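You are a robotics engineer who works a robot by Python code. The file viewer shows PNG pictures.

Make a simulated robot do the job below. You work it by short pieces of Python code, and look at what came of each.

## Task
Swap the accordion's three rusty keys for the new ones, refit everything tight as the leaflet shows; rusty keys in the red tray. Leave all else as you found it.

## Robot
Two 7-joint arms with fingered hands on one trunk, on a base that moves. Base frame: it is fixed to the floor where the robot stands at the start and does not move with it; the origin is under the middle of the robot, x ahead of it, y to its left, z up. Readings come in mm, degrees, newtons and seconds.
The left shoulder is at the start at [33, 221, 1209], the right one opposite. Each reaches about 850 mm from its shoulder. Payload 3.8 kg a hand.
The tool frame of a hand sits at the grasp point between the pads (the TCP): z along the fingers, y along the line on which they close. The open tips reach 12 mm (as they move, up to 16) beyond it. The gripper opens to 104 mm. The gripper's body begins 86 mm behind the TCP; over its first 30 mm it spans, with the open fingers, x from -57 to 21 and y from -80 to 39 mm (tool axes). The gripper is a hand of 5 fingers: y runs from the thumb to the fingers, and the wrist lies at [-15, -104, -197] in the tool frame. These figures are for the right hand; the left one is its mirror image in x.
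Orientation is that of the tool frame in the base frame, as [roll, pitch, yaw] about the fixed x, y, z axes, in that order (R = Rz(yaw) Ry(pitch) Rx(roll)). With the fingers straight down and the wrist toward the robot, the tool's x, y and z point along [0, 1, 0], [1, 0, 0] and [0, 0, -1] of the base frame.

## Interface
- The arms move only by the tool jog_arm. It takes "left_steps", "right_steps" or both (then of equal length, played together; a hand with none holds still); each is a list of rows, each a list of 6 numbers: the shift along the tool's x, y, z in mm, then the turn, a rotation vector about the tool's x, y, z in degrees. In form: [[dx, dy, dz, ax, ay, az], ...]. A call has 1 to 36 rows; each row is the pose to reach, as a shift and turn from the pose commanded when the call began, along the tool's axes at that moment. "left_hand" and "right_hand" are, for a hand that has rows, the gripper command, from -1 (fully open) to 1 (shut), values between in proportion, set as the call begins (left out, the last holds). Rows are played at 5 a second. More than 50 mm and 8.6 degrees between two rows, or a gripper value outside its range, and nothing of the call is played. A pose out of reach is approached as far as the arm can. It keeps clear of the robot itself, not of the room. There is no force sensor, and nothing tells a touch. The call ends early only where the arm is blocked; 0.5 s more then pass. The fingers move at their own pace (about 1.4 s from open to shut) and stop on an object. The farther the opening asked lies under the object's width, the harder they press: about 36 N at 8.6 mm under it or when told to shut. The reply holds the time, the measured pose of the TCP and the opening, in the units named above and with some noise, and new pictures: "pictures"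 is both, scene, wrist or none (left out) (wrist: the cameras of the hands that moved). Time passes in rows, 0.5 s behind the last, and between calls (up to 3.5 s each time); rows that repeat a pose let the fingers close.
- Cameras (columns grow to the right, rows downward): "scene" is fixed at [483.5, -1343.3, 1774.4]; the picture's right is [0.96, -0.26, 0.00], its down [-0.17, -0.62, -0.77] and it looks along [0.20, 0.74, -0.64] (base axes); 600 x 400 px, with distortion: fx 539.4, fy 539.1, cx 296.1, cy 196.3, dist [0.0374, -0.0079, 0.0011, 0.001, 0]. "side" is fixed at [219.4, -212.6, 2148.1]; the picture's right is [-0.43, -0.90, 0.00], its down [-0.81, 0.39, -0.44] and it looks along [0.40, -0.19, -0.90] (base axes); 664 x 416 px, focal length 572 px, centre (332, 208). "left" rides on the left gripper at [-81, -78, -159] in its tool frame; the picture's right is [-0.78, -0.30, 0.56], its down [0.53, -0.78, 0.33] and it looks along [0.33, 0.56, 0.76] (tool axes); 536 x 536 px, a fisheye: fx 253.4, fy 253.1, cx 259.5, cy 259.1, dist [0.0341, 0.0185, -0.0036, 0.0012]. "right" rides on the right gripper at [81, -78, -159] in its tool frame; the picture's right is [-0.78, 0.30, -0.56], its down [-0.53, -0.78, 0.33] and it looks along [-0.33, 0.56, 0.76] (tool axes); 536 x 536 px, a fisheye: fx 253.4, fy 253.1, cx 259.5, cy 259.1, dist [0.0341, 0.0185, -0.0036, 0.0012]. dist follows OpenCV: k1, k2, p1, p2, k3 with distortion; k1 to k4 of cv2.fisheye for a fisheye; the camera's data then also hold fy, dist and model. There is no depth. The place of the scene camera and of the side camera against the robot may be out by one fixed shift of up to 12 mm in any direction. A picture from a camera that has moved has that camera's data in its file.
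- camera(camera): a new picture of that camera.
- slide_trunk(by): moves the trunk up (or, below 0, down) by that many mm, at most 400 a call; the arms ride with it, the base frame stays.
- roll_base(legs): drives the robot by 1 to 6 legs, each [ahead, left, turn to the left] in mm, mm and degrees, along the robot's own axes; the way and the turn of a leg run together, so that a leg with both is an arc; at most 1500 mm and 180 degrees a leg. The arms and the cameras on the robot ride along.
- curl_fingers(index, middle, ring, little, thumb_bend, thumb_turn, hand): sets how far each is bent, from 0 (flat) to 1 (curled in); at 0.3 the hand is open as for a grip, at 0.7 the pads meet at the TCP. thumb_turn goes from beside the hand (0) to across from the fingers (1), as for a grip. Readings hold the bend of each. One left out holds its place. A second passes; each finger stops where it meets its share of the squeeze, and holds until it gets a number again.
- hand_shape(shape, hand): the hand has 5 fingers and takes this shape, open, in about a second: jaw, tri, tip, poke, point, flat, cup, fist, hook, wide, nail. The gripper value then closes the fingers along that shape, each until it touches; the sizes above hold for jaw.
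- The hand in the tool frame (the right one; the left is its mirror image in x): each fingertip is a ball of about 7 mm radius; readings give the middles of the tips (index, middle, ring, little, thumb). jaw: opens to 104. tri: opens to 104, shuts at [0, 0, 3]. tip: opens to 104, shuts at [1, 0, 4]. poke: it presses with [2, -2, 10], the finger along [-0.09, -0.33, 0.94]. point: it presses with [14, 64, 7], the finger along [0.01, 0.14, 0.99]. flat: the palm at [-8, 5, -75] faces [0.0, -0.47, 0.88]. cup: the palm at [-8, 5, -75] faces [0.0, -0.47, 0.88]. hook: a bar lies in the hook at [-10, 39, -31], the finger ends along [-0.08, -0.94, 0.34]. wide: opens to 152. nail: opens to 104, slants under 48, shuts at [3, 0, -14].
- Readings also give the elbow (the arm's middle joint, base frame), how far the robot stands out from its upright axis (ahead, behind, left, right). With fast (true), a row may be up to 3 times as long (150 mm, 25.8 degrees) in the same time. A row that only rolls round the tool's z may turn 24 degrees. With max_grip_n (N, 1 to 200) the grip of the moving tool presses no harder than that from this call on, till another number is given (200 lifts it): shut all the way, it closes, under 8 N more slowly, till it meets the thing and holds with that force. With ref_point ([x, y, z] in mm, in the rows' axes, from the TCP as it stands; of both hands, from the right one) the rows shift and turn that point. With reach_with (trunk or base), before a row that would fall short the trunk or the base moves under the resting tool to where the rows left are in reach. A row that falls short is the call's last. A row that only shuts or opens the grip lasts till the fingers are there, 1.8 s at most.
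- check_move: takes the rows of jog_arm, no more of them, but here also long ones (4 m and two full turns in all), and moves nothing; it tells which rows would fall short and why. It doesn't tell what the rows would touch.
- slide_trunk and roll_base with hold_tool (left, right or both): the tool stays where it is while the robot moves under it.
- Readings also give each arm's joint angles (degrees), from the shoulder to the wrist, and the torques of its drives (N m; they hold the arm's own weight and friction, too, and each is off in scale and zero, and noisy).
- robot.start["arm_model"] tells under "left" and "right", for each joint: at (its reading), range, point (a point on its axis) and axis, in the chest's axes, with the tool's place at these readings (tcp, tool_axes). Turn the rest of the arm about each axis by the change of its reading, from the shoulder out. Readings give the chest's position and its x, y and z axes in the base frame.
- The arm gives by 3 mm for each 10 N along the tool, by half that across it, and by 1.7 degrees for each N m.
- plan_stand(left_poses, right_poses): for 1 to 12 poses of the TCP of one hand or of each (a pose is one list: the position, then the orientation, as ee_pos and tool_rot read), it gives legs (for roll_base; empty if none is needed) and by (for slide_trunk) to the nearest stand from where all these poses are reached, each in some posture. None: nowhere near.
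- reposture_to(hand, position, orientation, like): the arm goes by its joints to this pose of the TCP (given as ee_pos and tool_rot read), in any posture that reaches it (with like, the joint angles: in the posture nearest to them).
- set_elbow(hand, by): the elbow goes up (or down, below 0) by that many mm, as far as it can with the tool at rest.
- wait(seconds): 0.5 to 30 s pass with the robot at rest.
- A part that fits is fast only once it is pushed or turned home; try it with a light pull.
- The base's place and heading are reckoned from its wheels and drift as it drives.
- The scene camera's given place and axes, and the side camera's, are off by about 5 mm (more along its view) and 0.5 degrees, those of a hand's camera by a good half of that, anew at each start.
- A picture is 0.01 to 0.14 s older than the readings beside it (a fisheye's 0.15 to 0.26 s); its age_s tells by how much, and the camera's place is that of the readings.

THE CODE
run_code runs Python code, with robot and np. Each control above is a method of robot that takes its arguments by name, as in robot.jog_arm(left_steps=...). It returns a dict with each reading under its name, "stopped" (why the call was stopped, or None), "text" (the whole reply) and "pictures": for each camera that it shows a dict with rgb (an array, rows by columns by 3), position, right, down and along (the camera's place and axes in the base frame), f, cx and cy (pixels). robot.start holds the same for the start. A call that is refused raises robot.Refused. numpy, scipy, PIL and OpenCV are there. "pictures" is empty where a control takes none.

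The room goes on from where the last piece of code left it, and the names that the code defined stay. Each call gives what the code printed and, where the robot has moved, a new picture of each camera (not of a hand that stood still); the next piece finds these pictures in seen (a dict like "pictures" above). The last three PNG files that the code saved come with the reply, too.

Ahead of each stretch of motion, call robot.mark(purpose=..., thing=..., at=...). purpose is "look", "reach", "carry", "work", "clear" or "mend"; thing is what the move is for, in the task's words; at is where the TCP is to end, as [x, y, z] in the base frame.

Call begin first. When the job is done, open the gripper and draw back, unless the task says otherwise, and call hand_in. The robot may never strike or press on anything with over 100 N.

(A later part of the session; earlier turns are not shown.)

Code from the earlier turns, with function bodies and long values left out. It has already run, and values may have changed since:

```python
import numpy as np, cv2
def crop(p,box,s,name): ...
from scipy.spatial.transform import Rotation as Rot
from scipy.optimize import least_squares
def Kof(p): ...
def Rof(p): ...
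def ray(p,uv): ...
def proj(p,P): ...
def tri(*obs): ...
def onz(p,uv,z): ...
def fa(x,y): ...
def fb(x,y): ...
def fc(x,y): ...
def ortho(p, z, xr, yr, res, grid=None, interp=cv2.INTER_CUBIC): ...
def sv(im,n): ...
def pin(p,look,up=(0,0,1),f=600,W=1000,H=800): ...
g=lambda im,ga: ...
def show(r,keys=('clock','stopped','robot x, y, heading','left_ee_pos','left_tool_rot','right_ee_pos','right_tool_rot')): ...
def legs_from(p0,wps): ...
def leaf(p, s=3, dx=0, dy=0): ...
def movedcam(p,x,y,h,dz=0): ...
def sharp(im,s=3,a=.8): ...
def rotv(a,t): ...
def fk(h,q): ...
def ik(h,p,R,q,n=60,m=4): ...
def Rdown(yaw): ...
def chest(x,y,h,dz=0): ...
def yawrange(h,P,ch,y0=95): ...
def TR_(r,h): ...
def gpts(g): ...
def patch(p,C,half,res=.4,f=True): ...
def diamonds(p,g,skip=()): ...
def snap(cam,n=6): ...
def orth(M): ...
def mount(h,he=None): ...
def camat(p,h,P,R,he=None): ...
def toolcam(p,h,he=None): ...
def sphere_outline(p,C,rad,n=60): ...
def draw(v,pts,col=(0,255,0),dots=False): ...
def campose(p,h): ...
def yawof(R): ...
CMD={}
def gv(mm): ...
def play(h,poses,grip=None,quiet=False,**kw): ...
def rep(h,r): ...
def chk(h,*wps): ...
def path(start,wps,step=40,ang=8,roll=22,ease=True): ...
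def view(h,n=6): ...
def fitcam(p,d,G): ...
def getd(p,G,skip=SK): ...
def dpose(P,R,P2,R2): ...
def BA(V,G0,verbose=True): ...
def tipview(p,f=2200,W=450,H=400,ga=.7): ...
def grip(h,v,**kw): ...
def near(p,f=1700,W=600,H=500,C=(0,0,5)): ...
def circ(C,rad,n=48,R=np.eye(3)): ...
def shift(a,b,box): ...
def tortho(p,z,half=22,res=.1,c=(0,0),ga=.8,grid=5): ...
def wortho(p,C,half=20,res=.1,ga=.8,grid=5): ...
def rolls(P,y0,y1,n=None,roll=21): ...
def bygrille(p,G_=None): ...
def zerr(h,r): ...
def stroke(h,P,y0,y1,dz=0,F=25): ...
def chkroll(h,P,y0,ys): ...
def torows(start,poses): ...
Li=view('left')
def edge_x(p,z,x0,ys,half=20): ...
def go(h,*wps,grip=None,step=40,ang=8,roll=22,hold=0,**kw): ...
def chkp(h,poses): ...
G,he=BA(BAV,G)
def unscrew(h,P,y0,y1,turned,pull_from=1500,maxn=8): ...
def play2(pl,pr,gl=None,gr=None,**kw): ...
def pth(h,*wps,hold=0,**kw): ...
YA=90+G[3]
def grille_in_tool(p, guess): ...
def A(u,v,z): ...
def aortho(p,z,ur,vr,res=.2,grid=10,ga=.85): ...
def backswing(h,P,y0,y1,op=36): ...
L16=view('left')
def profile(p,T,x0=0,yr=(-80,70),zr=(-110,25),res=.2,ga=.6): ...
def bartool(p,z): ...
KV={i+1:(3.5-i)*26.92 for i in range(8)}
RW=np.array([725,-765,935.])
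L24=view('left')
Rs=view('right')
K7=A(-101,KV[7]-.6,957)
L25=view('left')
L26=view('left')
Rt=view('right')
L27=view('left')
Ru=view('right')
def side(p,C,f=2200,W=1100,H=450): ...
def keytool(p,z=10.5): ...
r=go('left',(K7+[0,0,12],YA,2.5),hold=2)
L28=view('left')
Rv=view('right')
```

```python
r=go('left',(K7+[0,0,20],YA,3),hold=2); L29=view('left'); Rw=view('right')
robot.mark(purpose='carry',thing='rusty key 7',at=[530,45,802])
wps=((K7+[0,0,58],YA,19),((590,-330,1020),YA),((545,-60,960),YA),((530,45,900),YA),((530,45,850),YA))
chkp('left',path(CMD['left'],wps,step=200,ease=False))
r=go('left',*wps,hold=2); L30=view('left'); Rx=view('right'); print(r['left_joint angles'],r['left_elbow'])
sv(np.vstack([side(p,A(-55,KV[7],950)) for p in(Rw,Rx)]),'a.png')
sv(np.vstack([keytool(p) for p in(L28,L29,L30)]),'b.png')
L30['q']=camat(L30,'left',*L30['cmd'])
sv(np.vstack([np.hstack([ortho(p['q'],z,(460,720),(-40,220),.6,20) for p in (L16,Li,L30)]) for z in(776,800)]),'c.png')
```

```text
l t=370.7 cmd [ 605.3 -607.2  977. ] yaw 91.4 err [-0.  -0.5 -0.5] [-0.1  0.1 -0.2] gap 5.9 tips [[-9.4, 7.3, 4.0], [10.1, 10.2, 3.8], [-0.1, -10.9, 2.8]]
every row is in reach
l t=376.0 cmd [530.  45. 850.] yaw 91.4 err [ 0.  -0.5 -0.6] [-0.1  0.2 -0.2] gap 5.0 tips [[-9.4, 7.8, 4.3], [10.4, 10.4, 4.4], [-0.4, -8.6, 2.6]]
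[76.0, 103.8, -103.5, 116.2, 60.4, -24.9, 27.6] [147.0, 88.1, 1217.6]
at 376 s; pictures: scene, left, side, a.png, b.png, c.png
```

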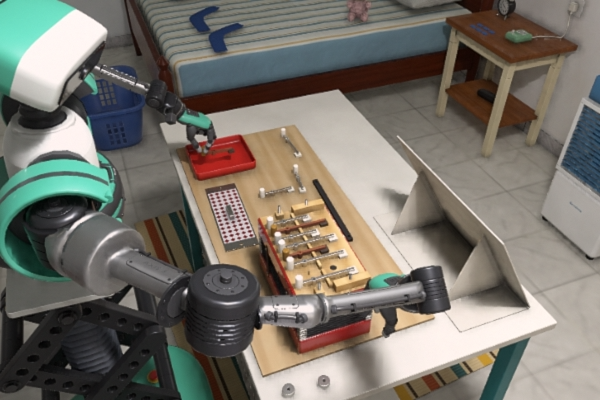

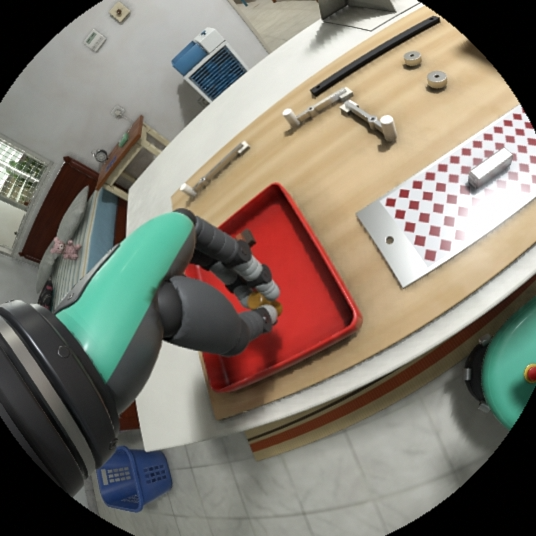

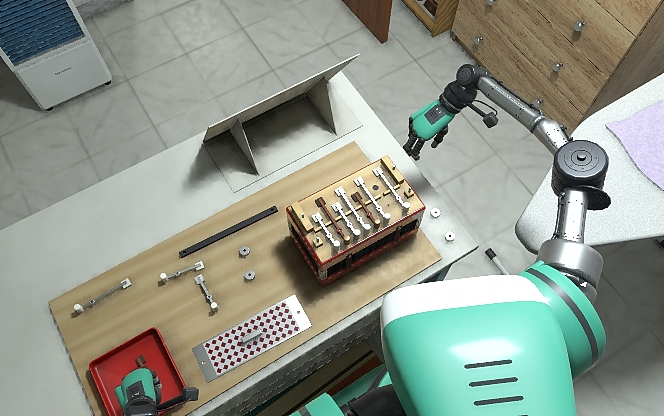

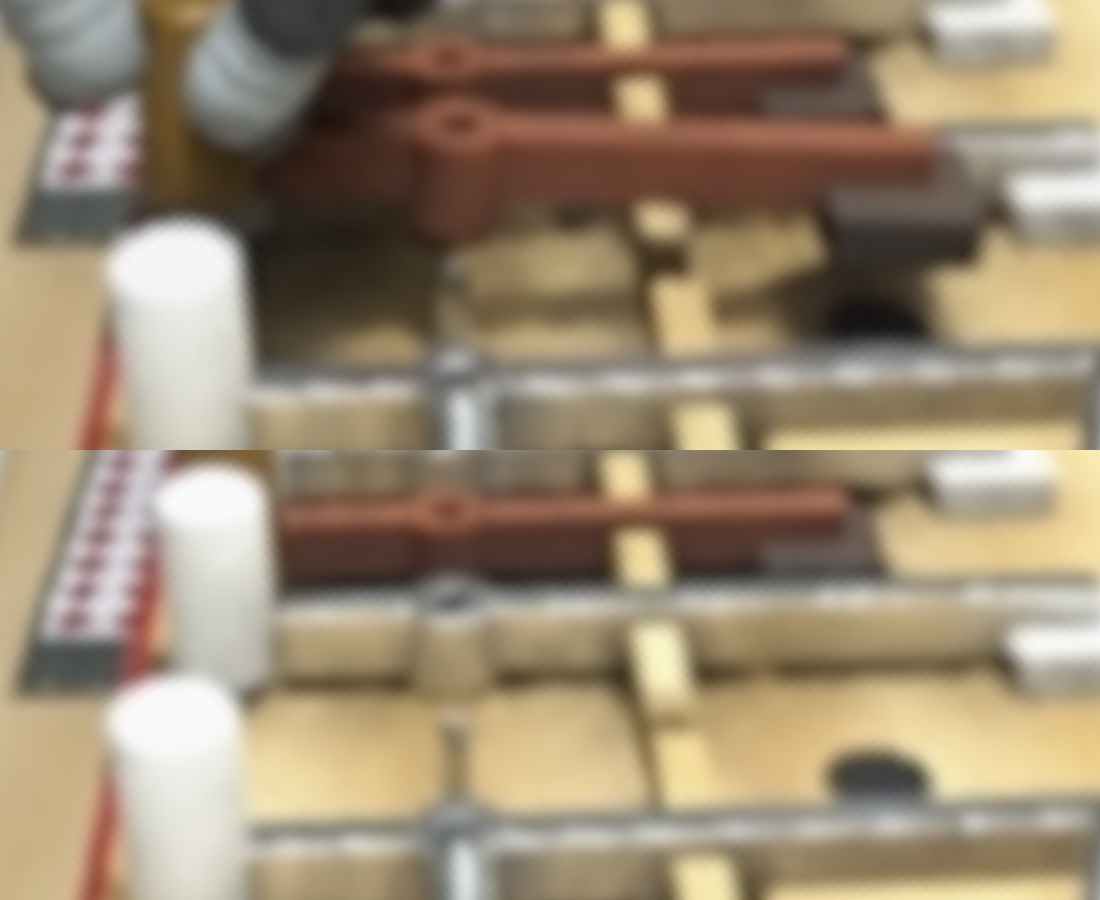

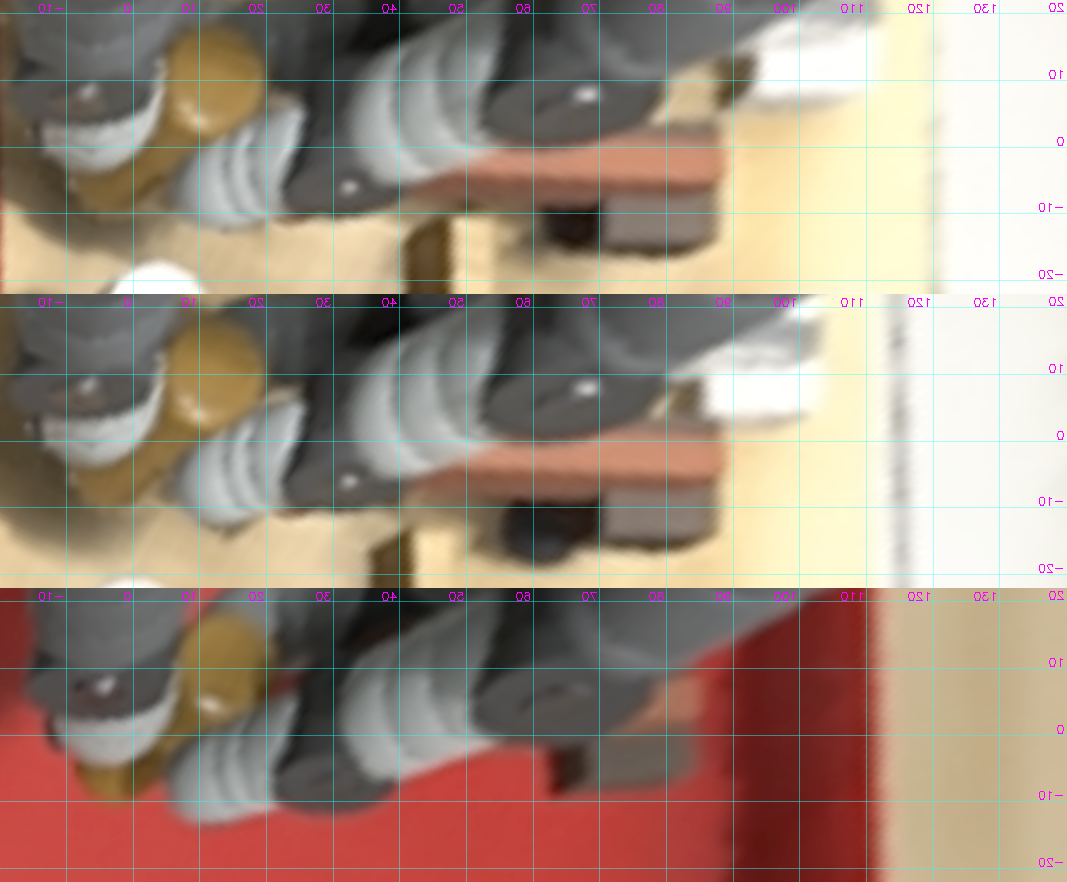

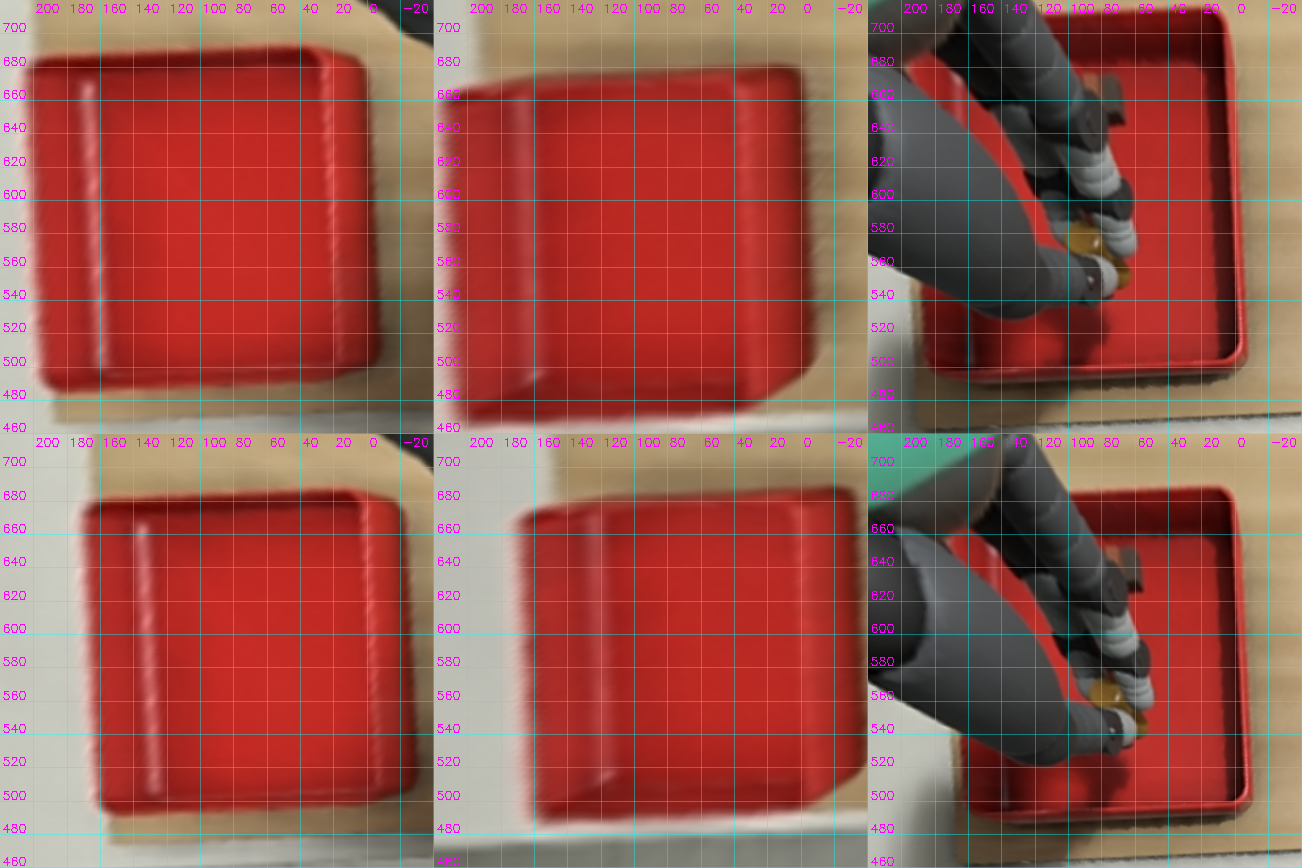

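```python
r=go('left',((535,38,815),YA,18),((535,38,802),YA,4),hold=1); print(zerr('left',r)); L31=view('left')
robot.mark(purpose='clear',thing='rusty key 7',at=[535,38,840])
r=grip('left',gv(26)); L32=view('left')
N3=np.array([661.5,-143,798.])
robot.mark(purpose='reach',thing='new short key',at=N3.tolist())
r=go('left',((535,38,835),YA,16),((590,-40,865),YA),(N3+[0,0,32],92.3,30),hold=2); L33=view('left')
sv(np.vstack([keytool(p) for p in(L31,L32)]+[keytool(L33,25),keytool(L33,42.5)]),'a.png')
```

```text
l t=377.8 cmd [535.  38. 802.] yaw 91.4 err [-0.6 -0.5  1. ] [ 0.  -0.1  0. ] gap 4.7 tips [[-8.6, 6.1, 3.0], [10.6, 12.0, 2.4], [1.1, -9.3, 1.5]]
[-0.79  0.08  0.53]
l t=379.5 cmd [535.  38. 802.] yaw 91.4 err [-0.3 -0.2 -1. ] [-0.  -0.  -0.1] gap 25.6 tips [[-9.2, 20.1, 4.0], [9.1, 20.7, 4.4], [0.4, -20.9, 3.3]]
l t=382.7 cmd [ 661.5 -143.   830. ] yaw 92.3 err [-0.3  0.3 -0.6] [-0.1  0.2 -0. ] gap 25.6 tips [[-9.2, 20.1, 4.0], [9.1, 20.7, 4.4], [0.4, -20.9, 3.3]]
at 383 s; pictures: scene, left, side, a.png
```

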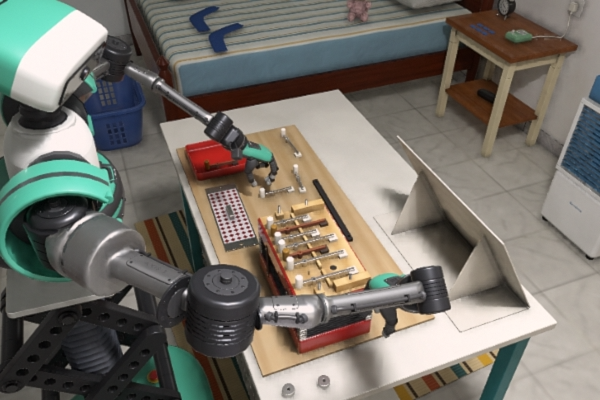

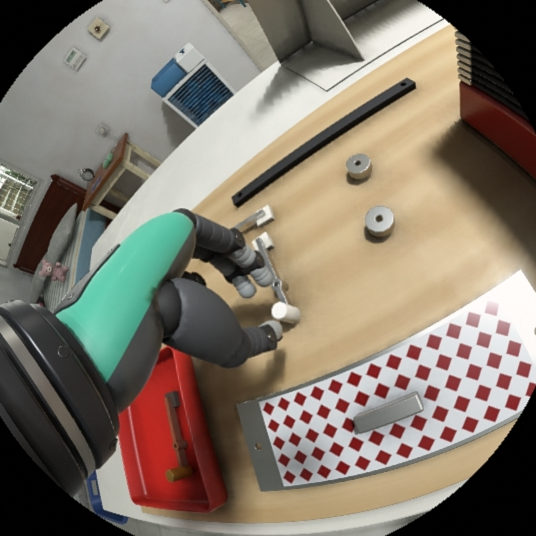

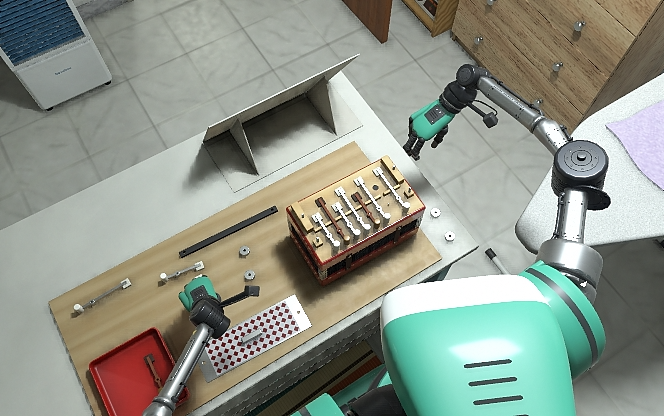

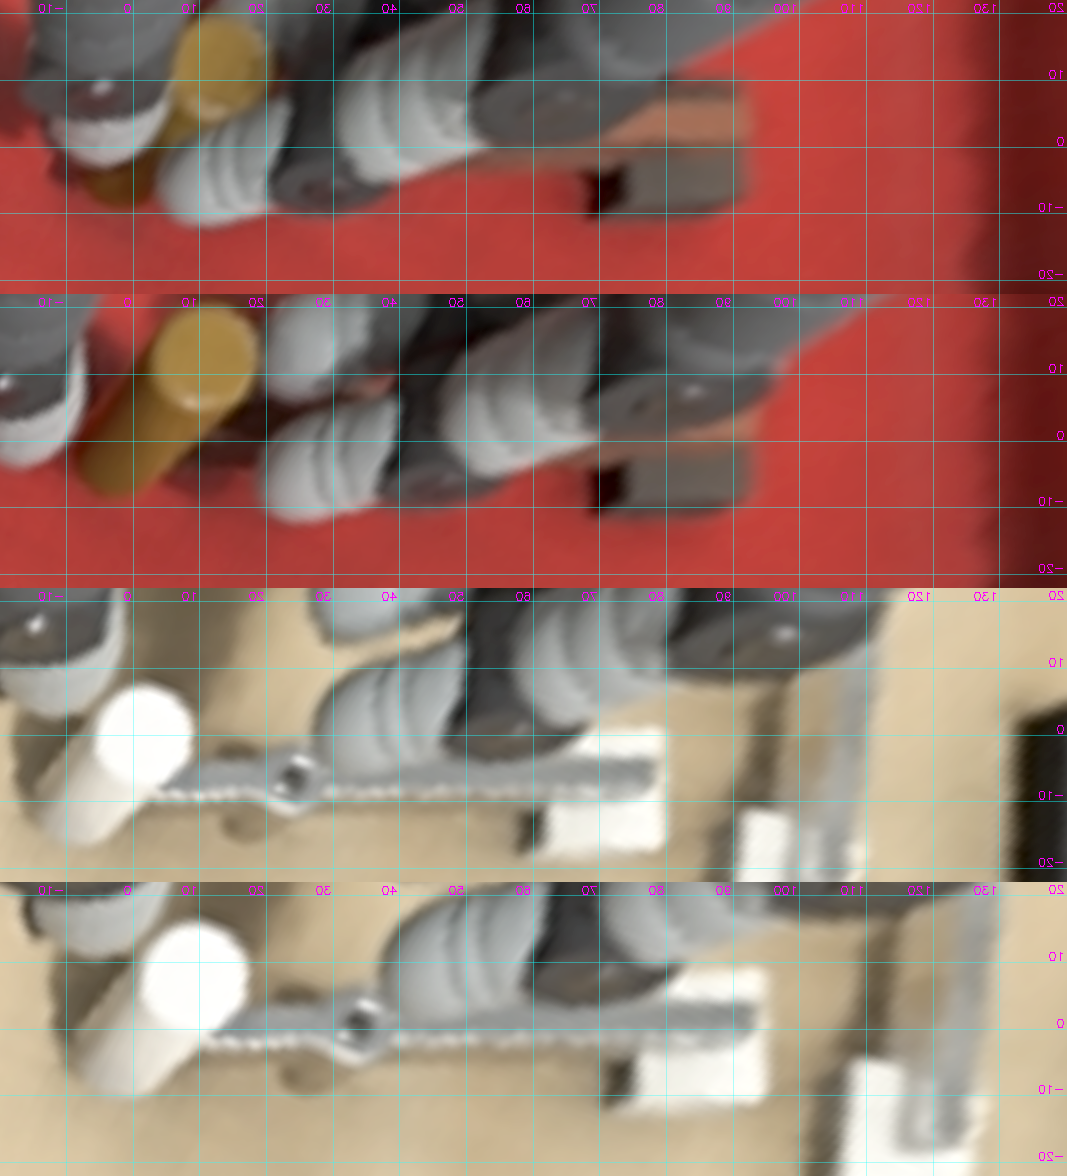

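```python
YK=104.5
N3=np.array([662.1,-143.2,797.5])
r=go('left',(N3+[0,0,12],YK-2,20),(N3,YK,6),hold=1); L34=view('left')
r=grip('left',1,max_grip_n=25); L35=view('left')
robot.mark(purpose='carry',thing='new short key',at=K7.tolist())
r=go('left',(N3+[0,0,14],YK,7),(N3+[0,0,40],YK,20),((640,-200,990),YK,35),((615,-330,1020),YK-1,35),((605,-560,1012),YK-1,35),(K7+[0,0,28],YK-1,20),hold=3); L36=view('left'); Ry=view('right')
def keytool(p,z=10.5): return g(ortho(toolcam(p,'left'),z,(-45,22),(-20,140),.15,10)[:,::-1].copy(),.75)
sv(np.vstack([keytool(p) for p in(L35,L36)]),'a.png')
sv(side(Ry,A(-55,KV[7],965),H=650),'b.png')
```

```text
l t=384.0 cmd [ 662.1 -143.2  797.5] yaw 104.5 err [-0.5 -0.1  0. ] [ 0.1  0.1 -0.1] gap 25.6 tips [[-9.2, 20.1, 4.0], [9.1, 20.7, 4.4], [0.4, -20.9, 3.3]]
l t=385.3 cmd [ 662.1 -143.2  797.5] yaw 104.5 err [-0.4 -0.1 -0.1] [ 0.1  0.1 -0.2] gap 7.0 tips [[-8.4, 9.0, 3.3], [9.3, 10.8, 4.4], [0.0, -12.0, 3.5]]
l t=390.9 cmd [ 605.3 -607.2  985. ] yaw 103.5 err [-0.5 -0.6  0. ] [-0.2  0.1 -0. ] gap 5.4 tips [[-8.9, 3.9, 2.5], [9.8, 9.9, 3.7], [-4.2, -7.1, 0.4]]
at 391 s; pictures: scene, left, side, a.png, b.png
```

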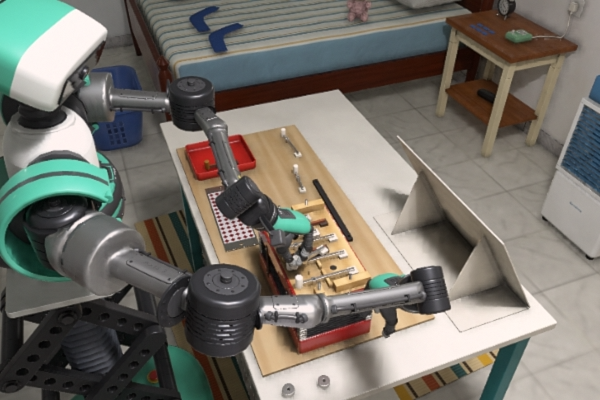

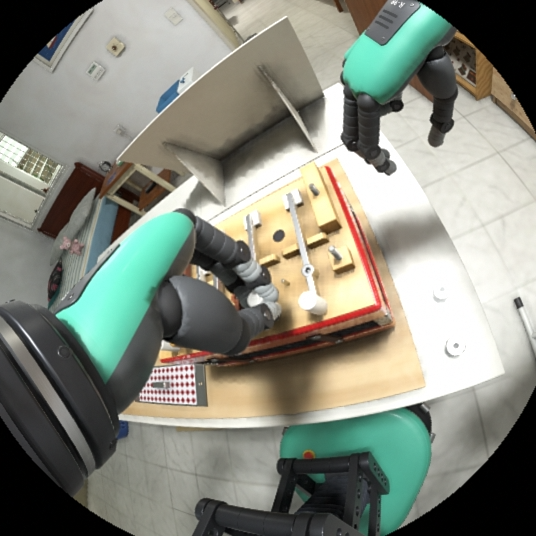

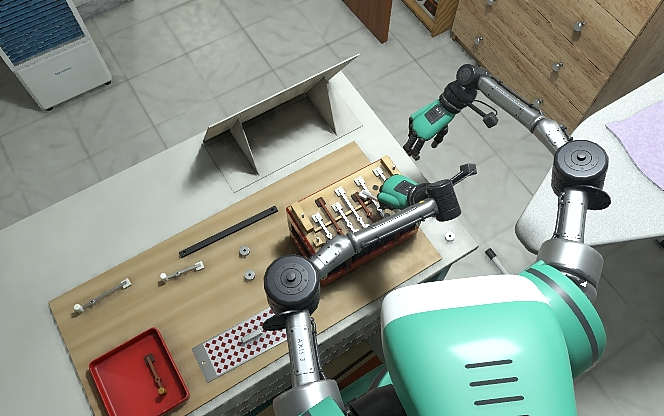

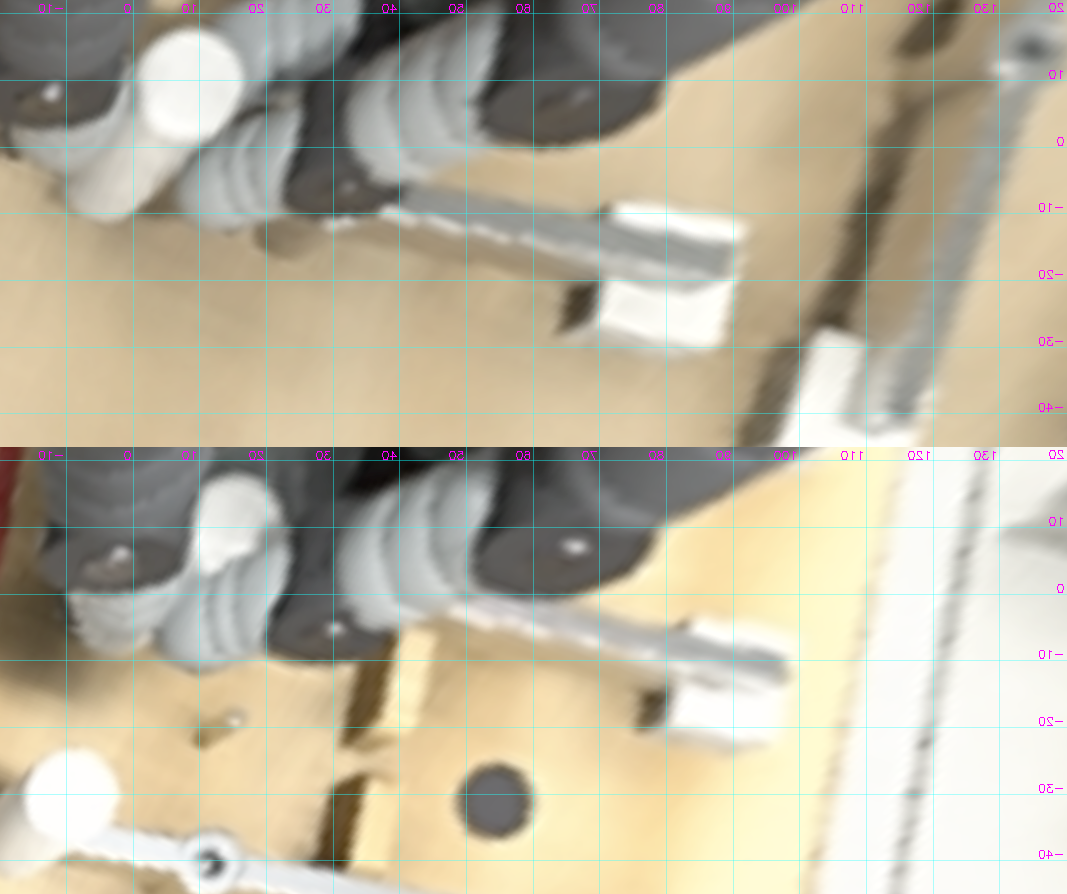

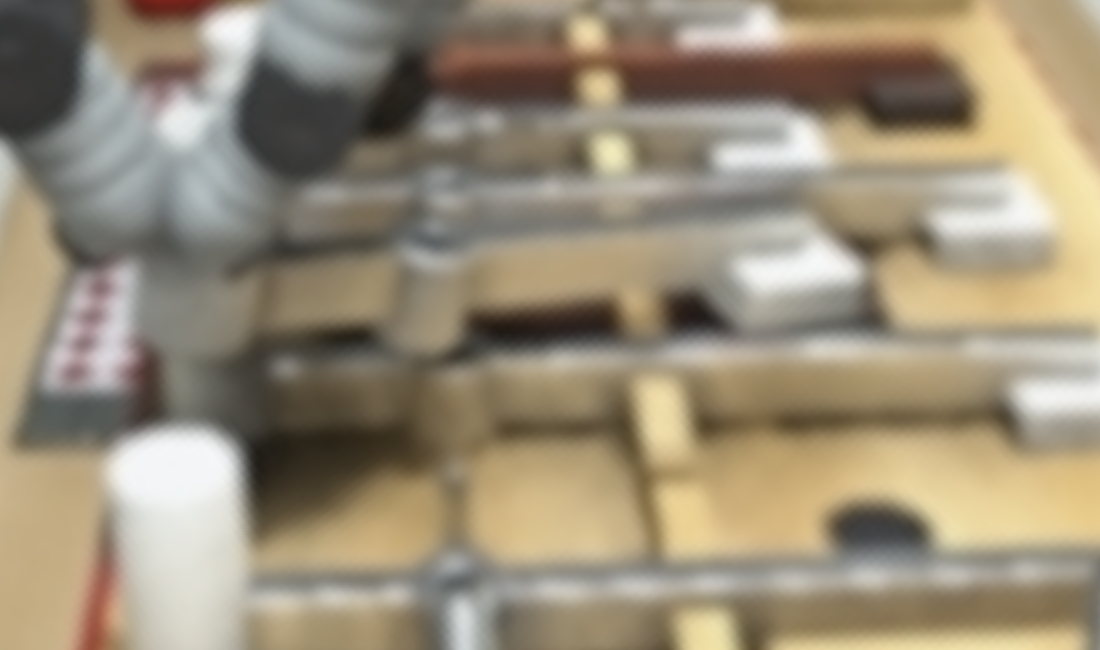

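```python
RA=Rot.from_euler('z',G[3],degrees=True).as_matrix()
DECK=932.0
def keymodel(long=False):
    e=125. if long else 93.; c=e-5.5; L=[]
    L.append(circ((0,0,32),7)); L.append(circ((0,0,0),7)); L.append(circ((32,0,14.5),5.5)); L.append(circ((32,0,14.5),2.4)); L.append(circ((32,0,0),5.5))
    L.append(np.array([[6,3,14.5],[e,3,14.5],[e,-3,14.5],[6,-3,14.5]])); L.append(np.array([[6,-3,4],[c-9.5,-3,4]]))
    for z in(0,8): L.append(np.array([[c-9.5,-9.5,z],[c+9.5,-9.5,z],[c+9.5,9.5,z],[c-9.5,9.5,z],[c-9.5,-9.5,z]]))
    return L
def drawkey(v,t,R,long=False,col=(0,255,0)):
    for l in keymodel(long): draw(v,l@R.T+t,col)
def seat(k): return A(-100,KV[k],DECK),RA
for p in(L36,Ry): p['q']=camat(p,p['h'],*p['cmd'])
SC7=snap('scene',10); SD7=snap('side',10)
v1=pin(Ry['q'],A(-55,KV[7],960),f=2200,W=1100,H=650); v2=pin(L36['q'],A(-55,KV[7],950),up=(1,0,0),f=1700,W=1100,H=800)
for v in(v1,v2):
    for k in(6,8): drawkey(v,*seat(k),long=True)
    draw(v,np.array([A(-68,KV[7],932),A(-68,KV[7],945)]),(255,0,0))
sv(v1['rgb'],'a.png'); sv(v2['rgb'],'b.png')
sv(np.hstack([cv2.resize(SC7['rgb'][215:295,270:360],None,fx=8,fy=8,interpolation=cv2.INTER_CUBIC),cv2.resize(SD7['rgb'][155:235,330:420],None,fx=8,fy=8,interpolation=cv2.INTER_CUBIC)]),'c.png')
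```

```text
at 391 s; pictures: a.png, b.png, c.png
```

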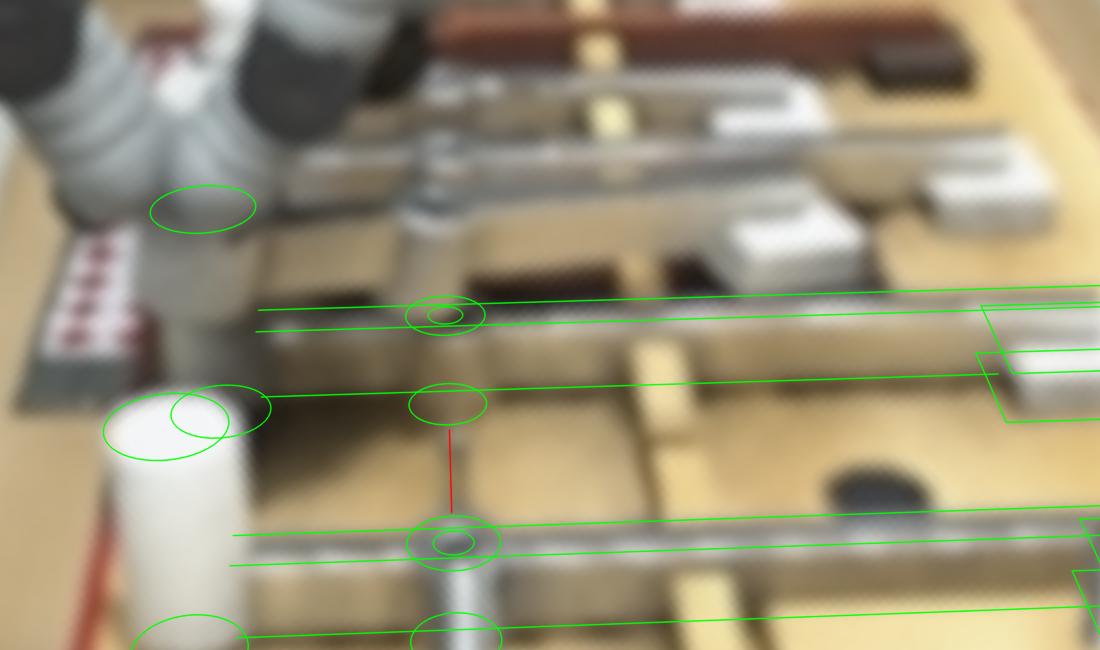

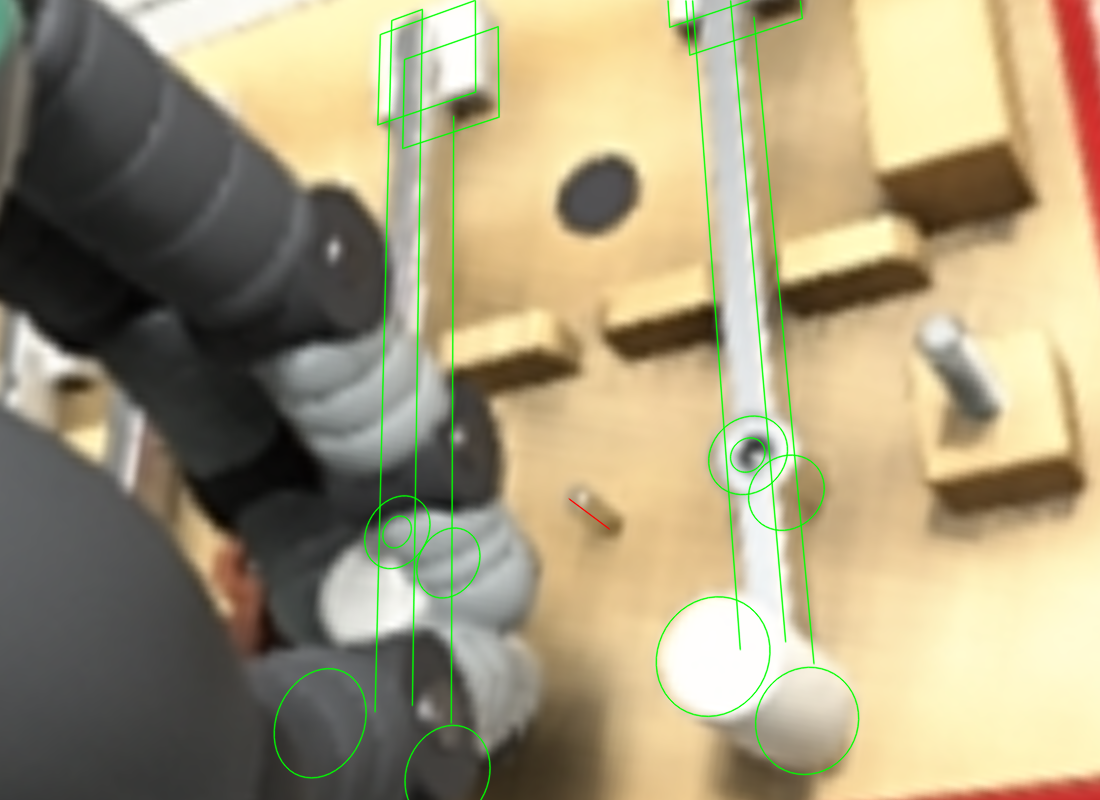

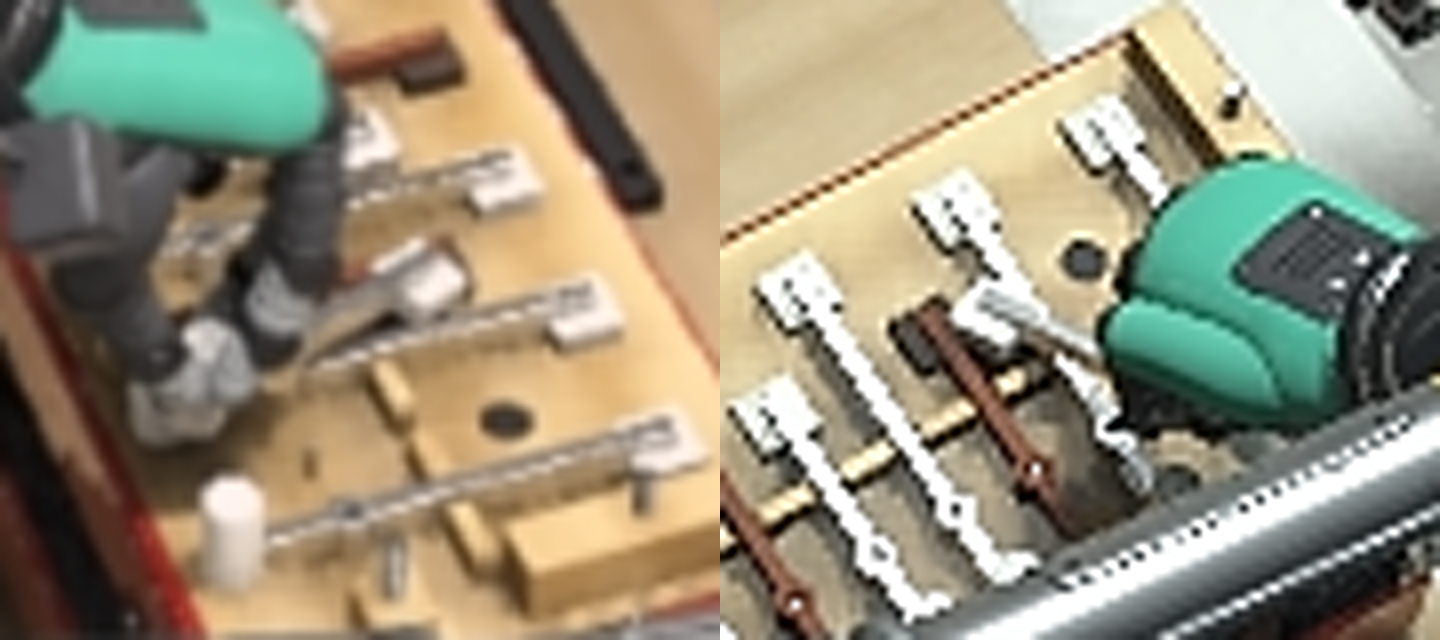

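```python
def refit(q,obs,sp=1.0,sr=.1):
    # obs: (3D point, pixel in the original picture)
    X=np.array([o[0] for o in obs]);uv=np.array([o[1] for o in obs]);R0_=Rof(q)
    def mk(x):
        w=dict(q);w['position']=q['position']+x[:3];w['right'],w['down'],w['along']=R0_@Rot.from_rotvec(np.radians(x[3:])).as_matrix();return w
    s=least_squares(lambda x:np.r_[(proj(mk(x),X)-uv).ravel()/.2,x[:3]/sp,x[3:]/sr],np.zeros(6))
    return mk(s.x),s.x,s.fun[:-6]*.2
def back(v,q,uv):
    o,d=ray(v,uv); return proj(q,o+300*d)[0]
sv(sharp(pin(Ry['q'],A(-58,KV[7]+20,958),f=3400,W=1400,H=600)['rgb'],10,1.0),'a.png')
v3=pin(Ry['q'],A(-58,KV[7]+20,958),f=3400,W=1400,H=600)
# fixed cameras tied to the accordion by the long keys' pads and buttons
def up8(x0,y0,x,y): return (x0+(x+.5)/8-.5,y0+(y+.5)/8-.5)
obs=[(A(20.5,KV[8],941),up8(330,155,1100-720,130)),(A(20.5,KV[6],941),up8(330,155,958-720,210)),(A(20.5,KV[4],941),up8(330,155,799-720,292)),(A(-11.5,KV[7],933),up8(330,155,1084-720,260)),(A(-68,KV[5],946.5),up8(330,155,1033-720,469)),(A(-68,KV[3],946.5),up8(330,155,878-720,554))]
SDq,x,e=refit(SD7,obs,60,3); print(x,e)
def fitkey(obs,t0,R0_,pri=None):
    def f(x):
        R=Rot.from_rotvec(np.radians(x[3:])).as_matrix()@R0_; o=[(proj(v,R@np.array(X,float)+t0+x[:3])[0]-uv)/s for v,X,uv,s in obs]
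        return np.r_[np.concatenate(o),x[:3]/50,x[3:]/(np.array(pri) if pri is not None else 40)]
    s=least_squares(f,np.zeros(6)); R=Rot.from_rotvec(np.radians(s.x[3:])).as_matrix()@R0_
    return t0+s.x[:3],R,s.fun[:-6],np.sqrt(np.diag(np.linalg.inv(s.jac.T@s.jac)))
def inA(t): return np.r_[(RA.T@(t-[G[0],G[1],0]))]
ob=[(v1,(32,0,14.5),(426,205),4),(v1,(79,-9,8),(730,236),6),(v1,(97,-9,8),(858,233),6),(v1,(97,-9,0),(855,276),6),(v1,(32,-3,0),(420,310),10),(v2,(0,0,32),(366,596),5),(SDq,(88,0,8),up8(330,155,992-720,312),.4)]
t,R,e,sg=fitkey(ob,A(-100,KV[7],960),RA); print(inA(t),Rot.from_matrix(RA.T@R).as_euler('xyz',degrees=True),e,sg)
for c in((97,9,0),(97,-9,0),(79,-9,0),(32,0,0),(45,0,4),(0,0,0)): print(c,inA(R@np.array(c)+t))
v1=pin(Ry['q'],A(-55,KV[7],960),f=2200,W=1100,H=650); drawkey(v1,t,R); sv(v1['rgb'],'b.png')
```

```text
[-56.51  -9.8   20.77  -1.51   0.12   3.63] [ 0.32 -0.03 -0.59 -0.01  0.33 -0.08 -0.1   0.12  0.08 -0.07 -0.04  0.08]
[-100.78  -66.52  960.1 ] [ 1.6   8.27 26.24] [-0.48 -0.56  3.58  0.84 -0.5  -0.82 -1.88  0.38  0.19  0.27  0.13  0.35  0.04  0.18] [0.8  2.43 0.86 4.11 0.71 1.48]
(97, 9, 0) [-18.62 -15.99 946.4 ]
(97, -9, 0) [-10.73 -32.16 945.9 ]
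(79, -9, 0) [-26.71 -40.04 948.49]
(32, 0, 0) [-72.38 -52.52 955.49]
(45, 0, 4) [-60.27 -46.67 957.58]
(0, 0, 0) [-100.78  -66.52  960.1 ]
at 391 s; pictures: a.png, b.png
```

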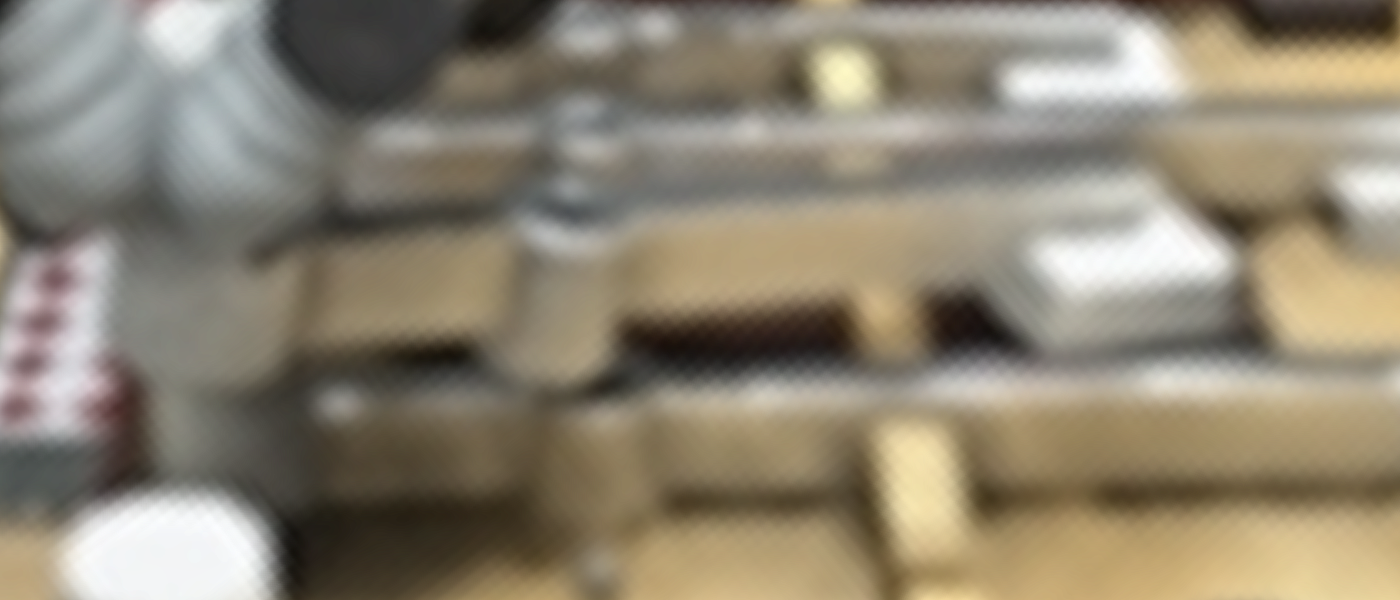

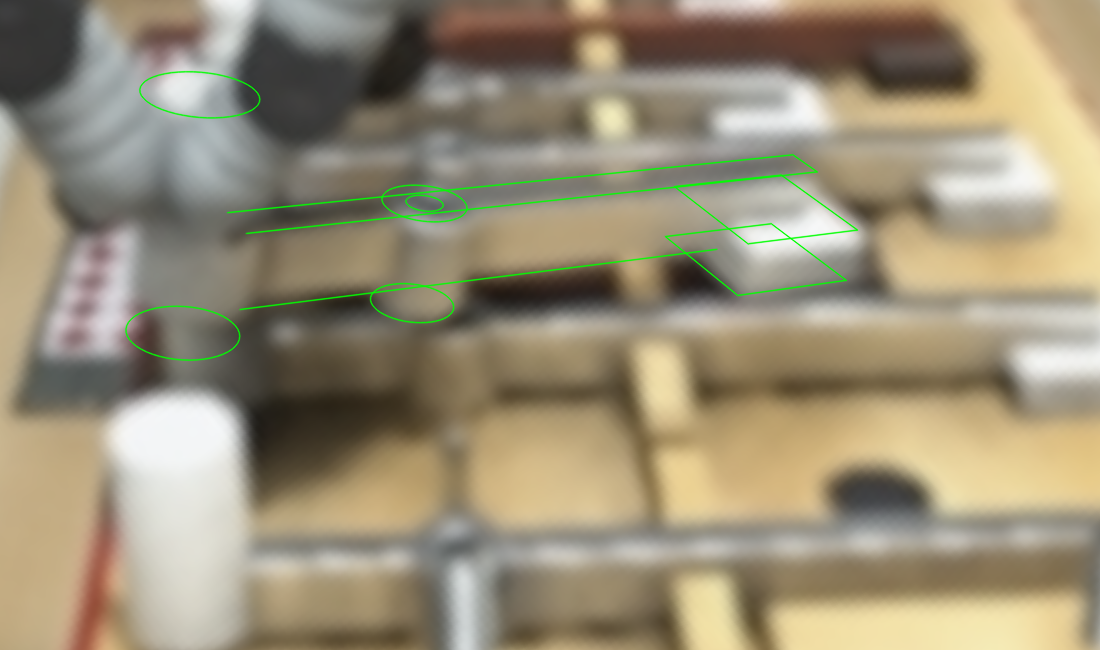

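```python
robot.mark(purpose='mend',thing='new short key',at=(K7+[0,0,50]).tolist())
r=go('left',(K7+[0,0,50],YK-1,6),hold=2); L37=view('left'); Rz_=view('right'); SD8=snap('side',10)
for p in(L37,Rz_): p['q']=camat(p,p['h'],*p['cmd'])
v1=pin(Rz_['q'],A(-55,KV[7],975),f=2200,W=1100,H=650); v2=pin(L37['q'],A(-55,KV[7],970),up=(1,0,0),f=1700,W=1100,H=800)
sv(v1['rgb'],'a.png'); sv(v2['rgb'],'b.png'); sv(cv2.resize(SD8['rgb'][155:235,330:420],None,fx=8,fy=8,interpolation=cv2.INTER_CUBIC),'c.png')
```

```text
l t=392.4 cmd [ 605.3 -607.2 1007. ] yaw 103.5 err [0.3 0.5 0. ] [-0.3  0.2 -0.1] gap 4.8 tips [[-8.9, 3.9, 2.5], [8.9, 13.3, 4.7], [-0.4, -6.5, 1.7]]
at 392 s; pictures: scene, left, side, a.png, b.png, c.png
```

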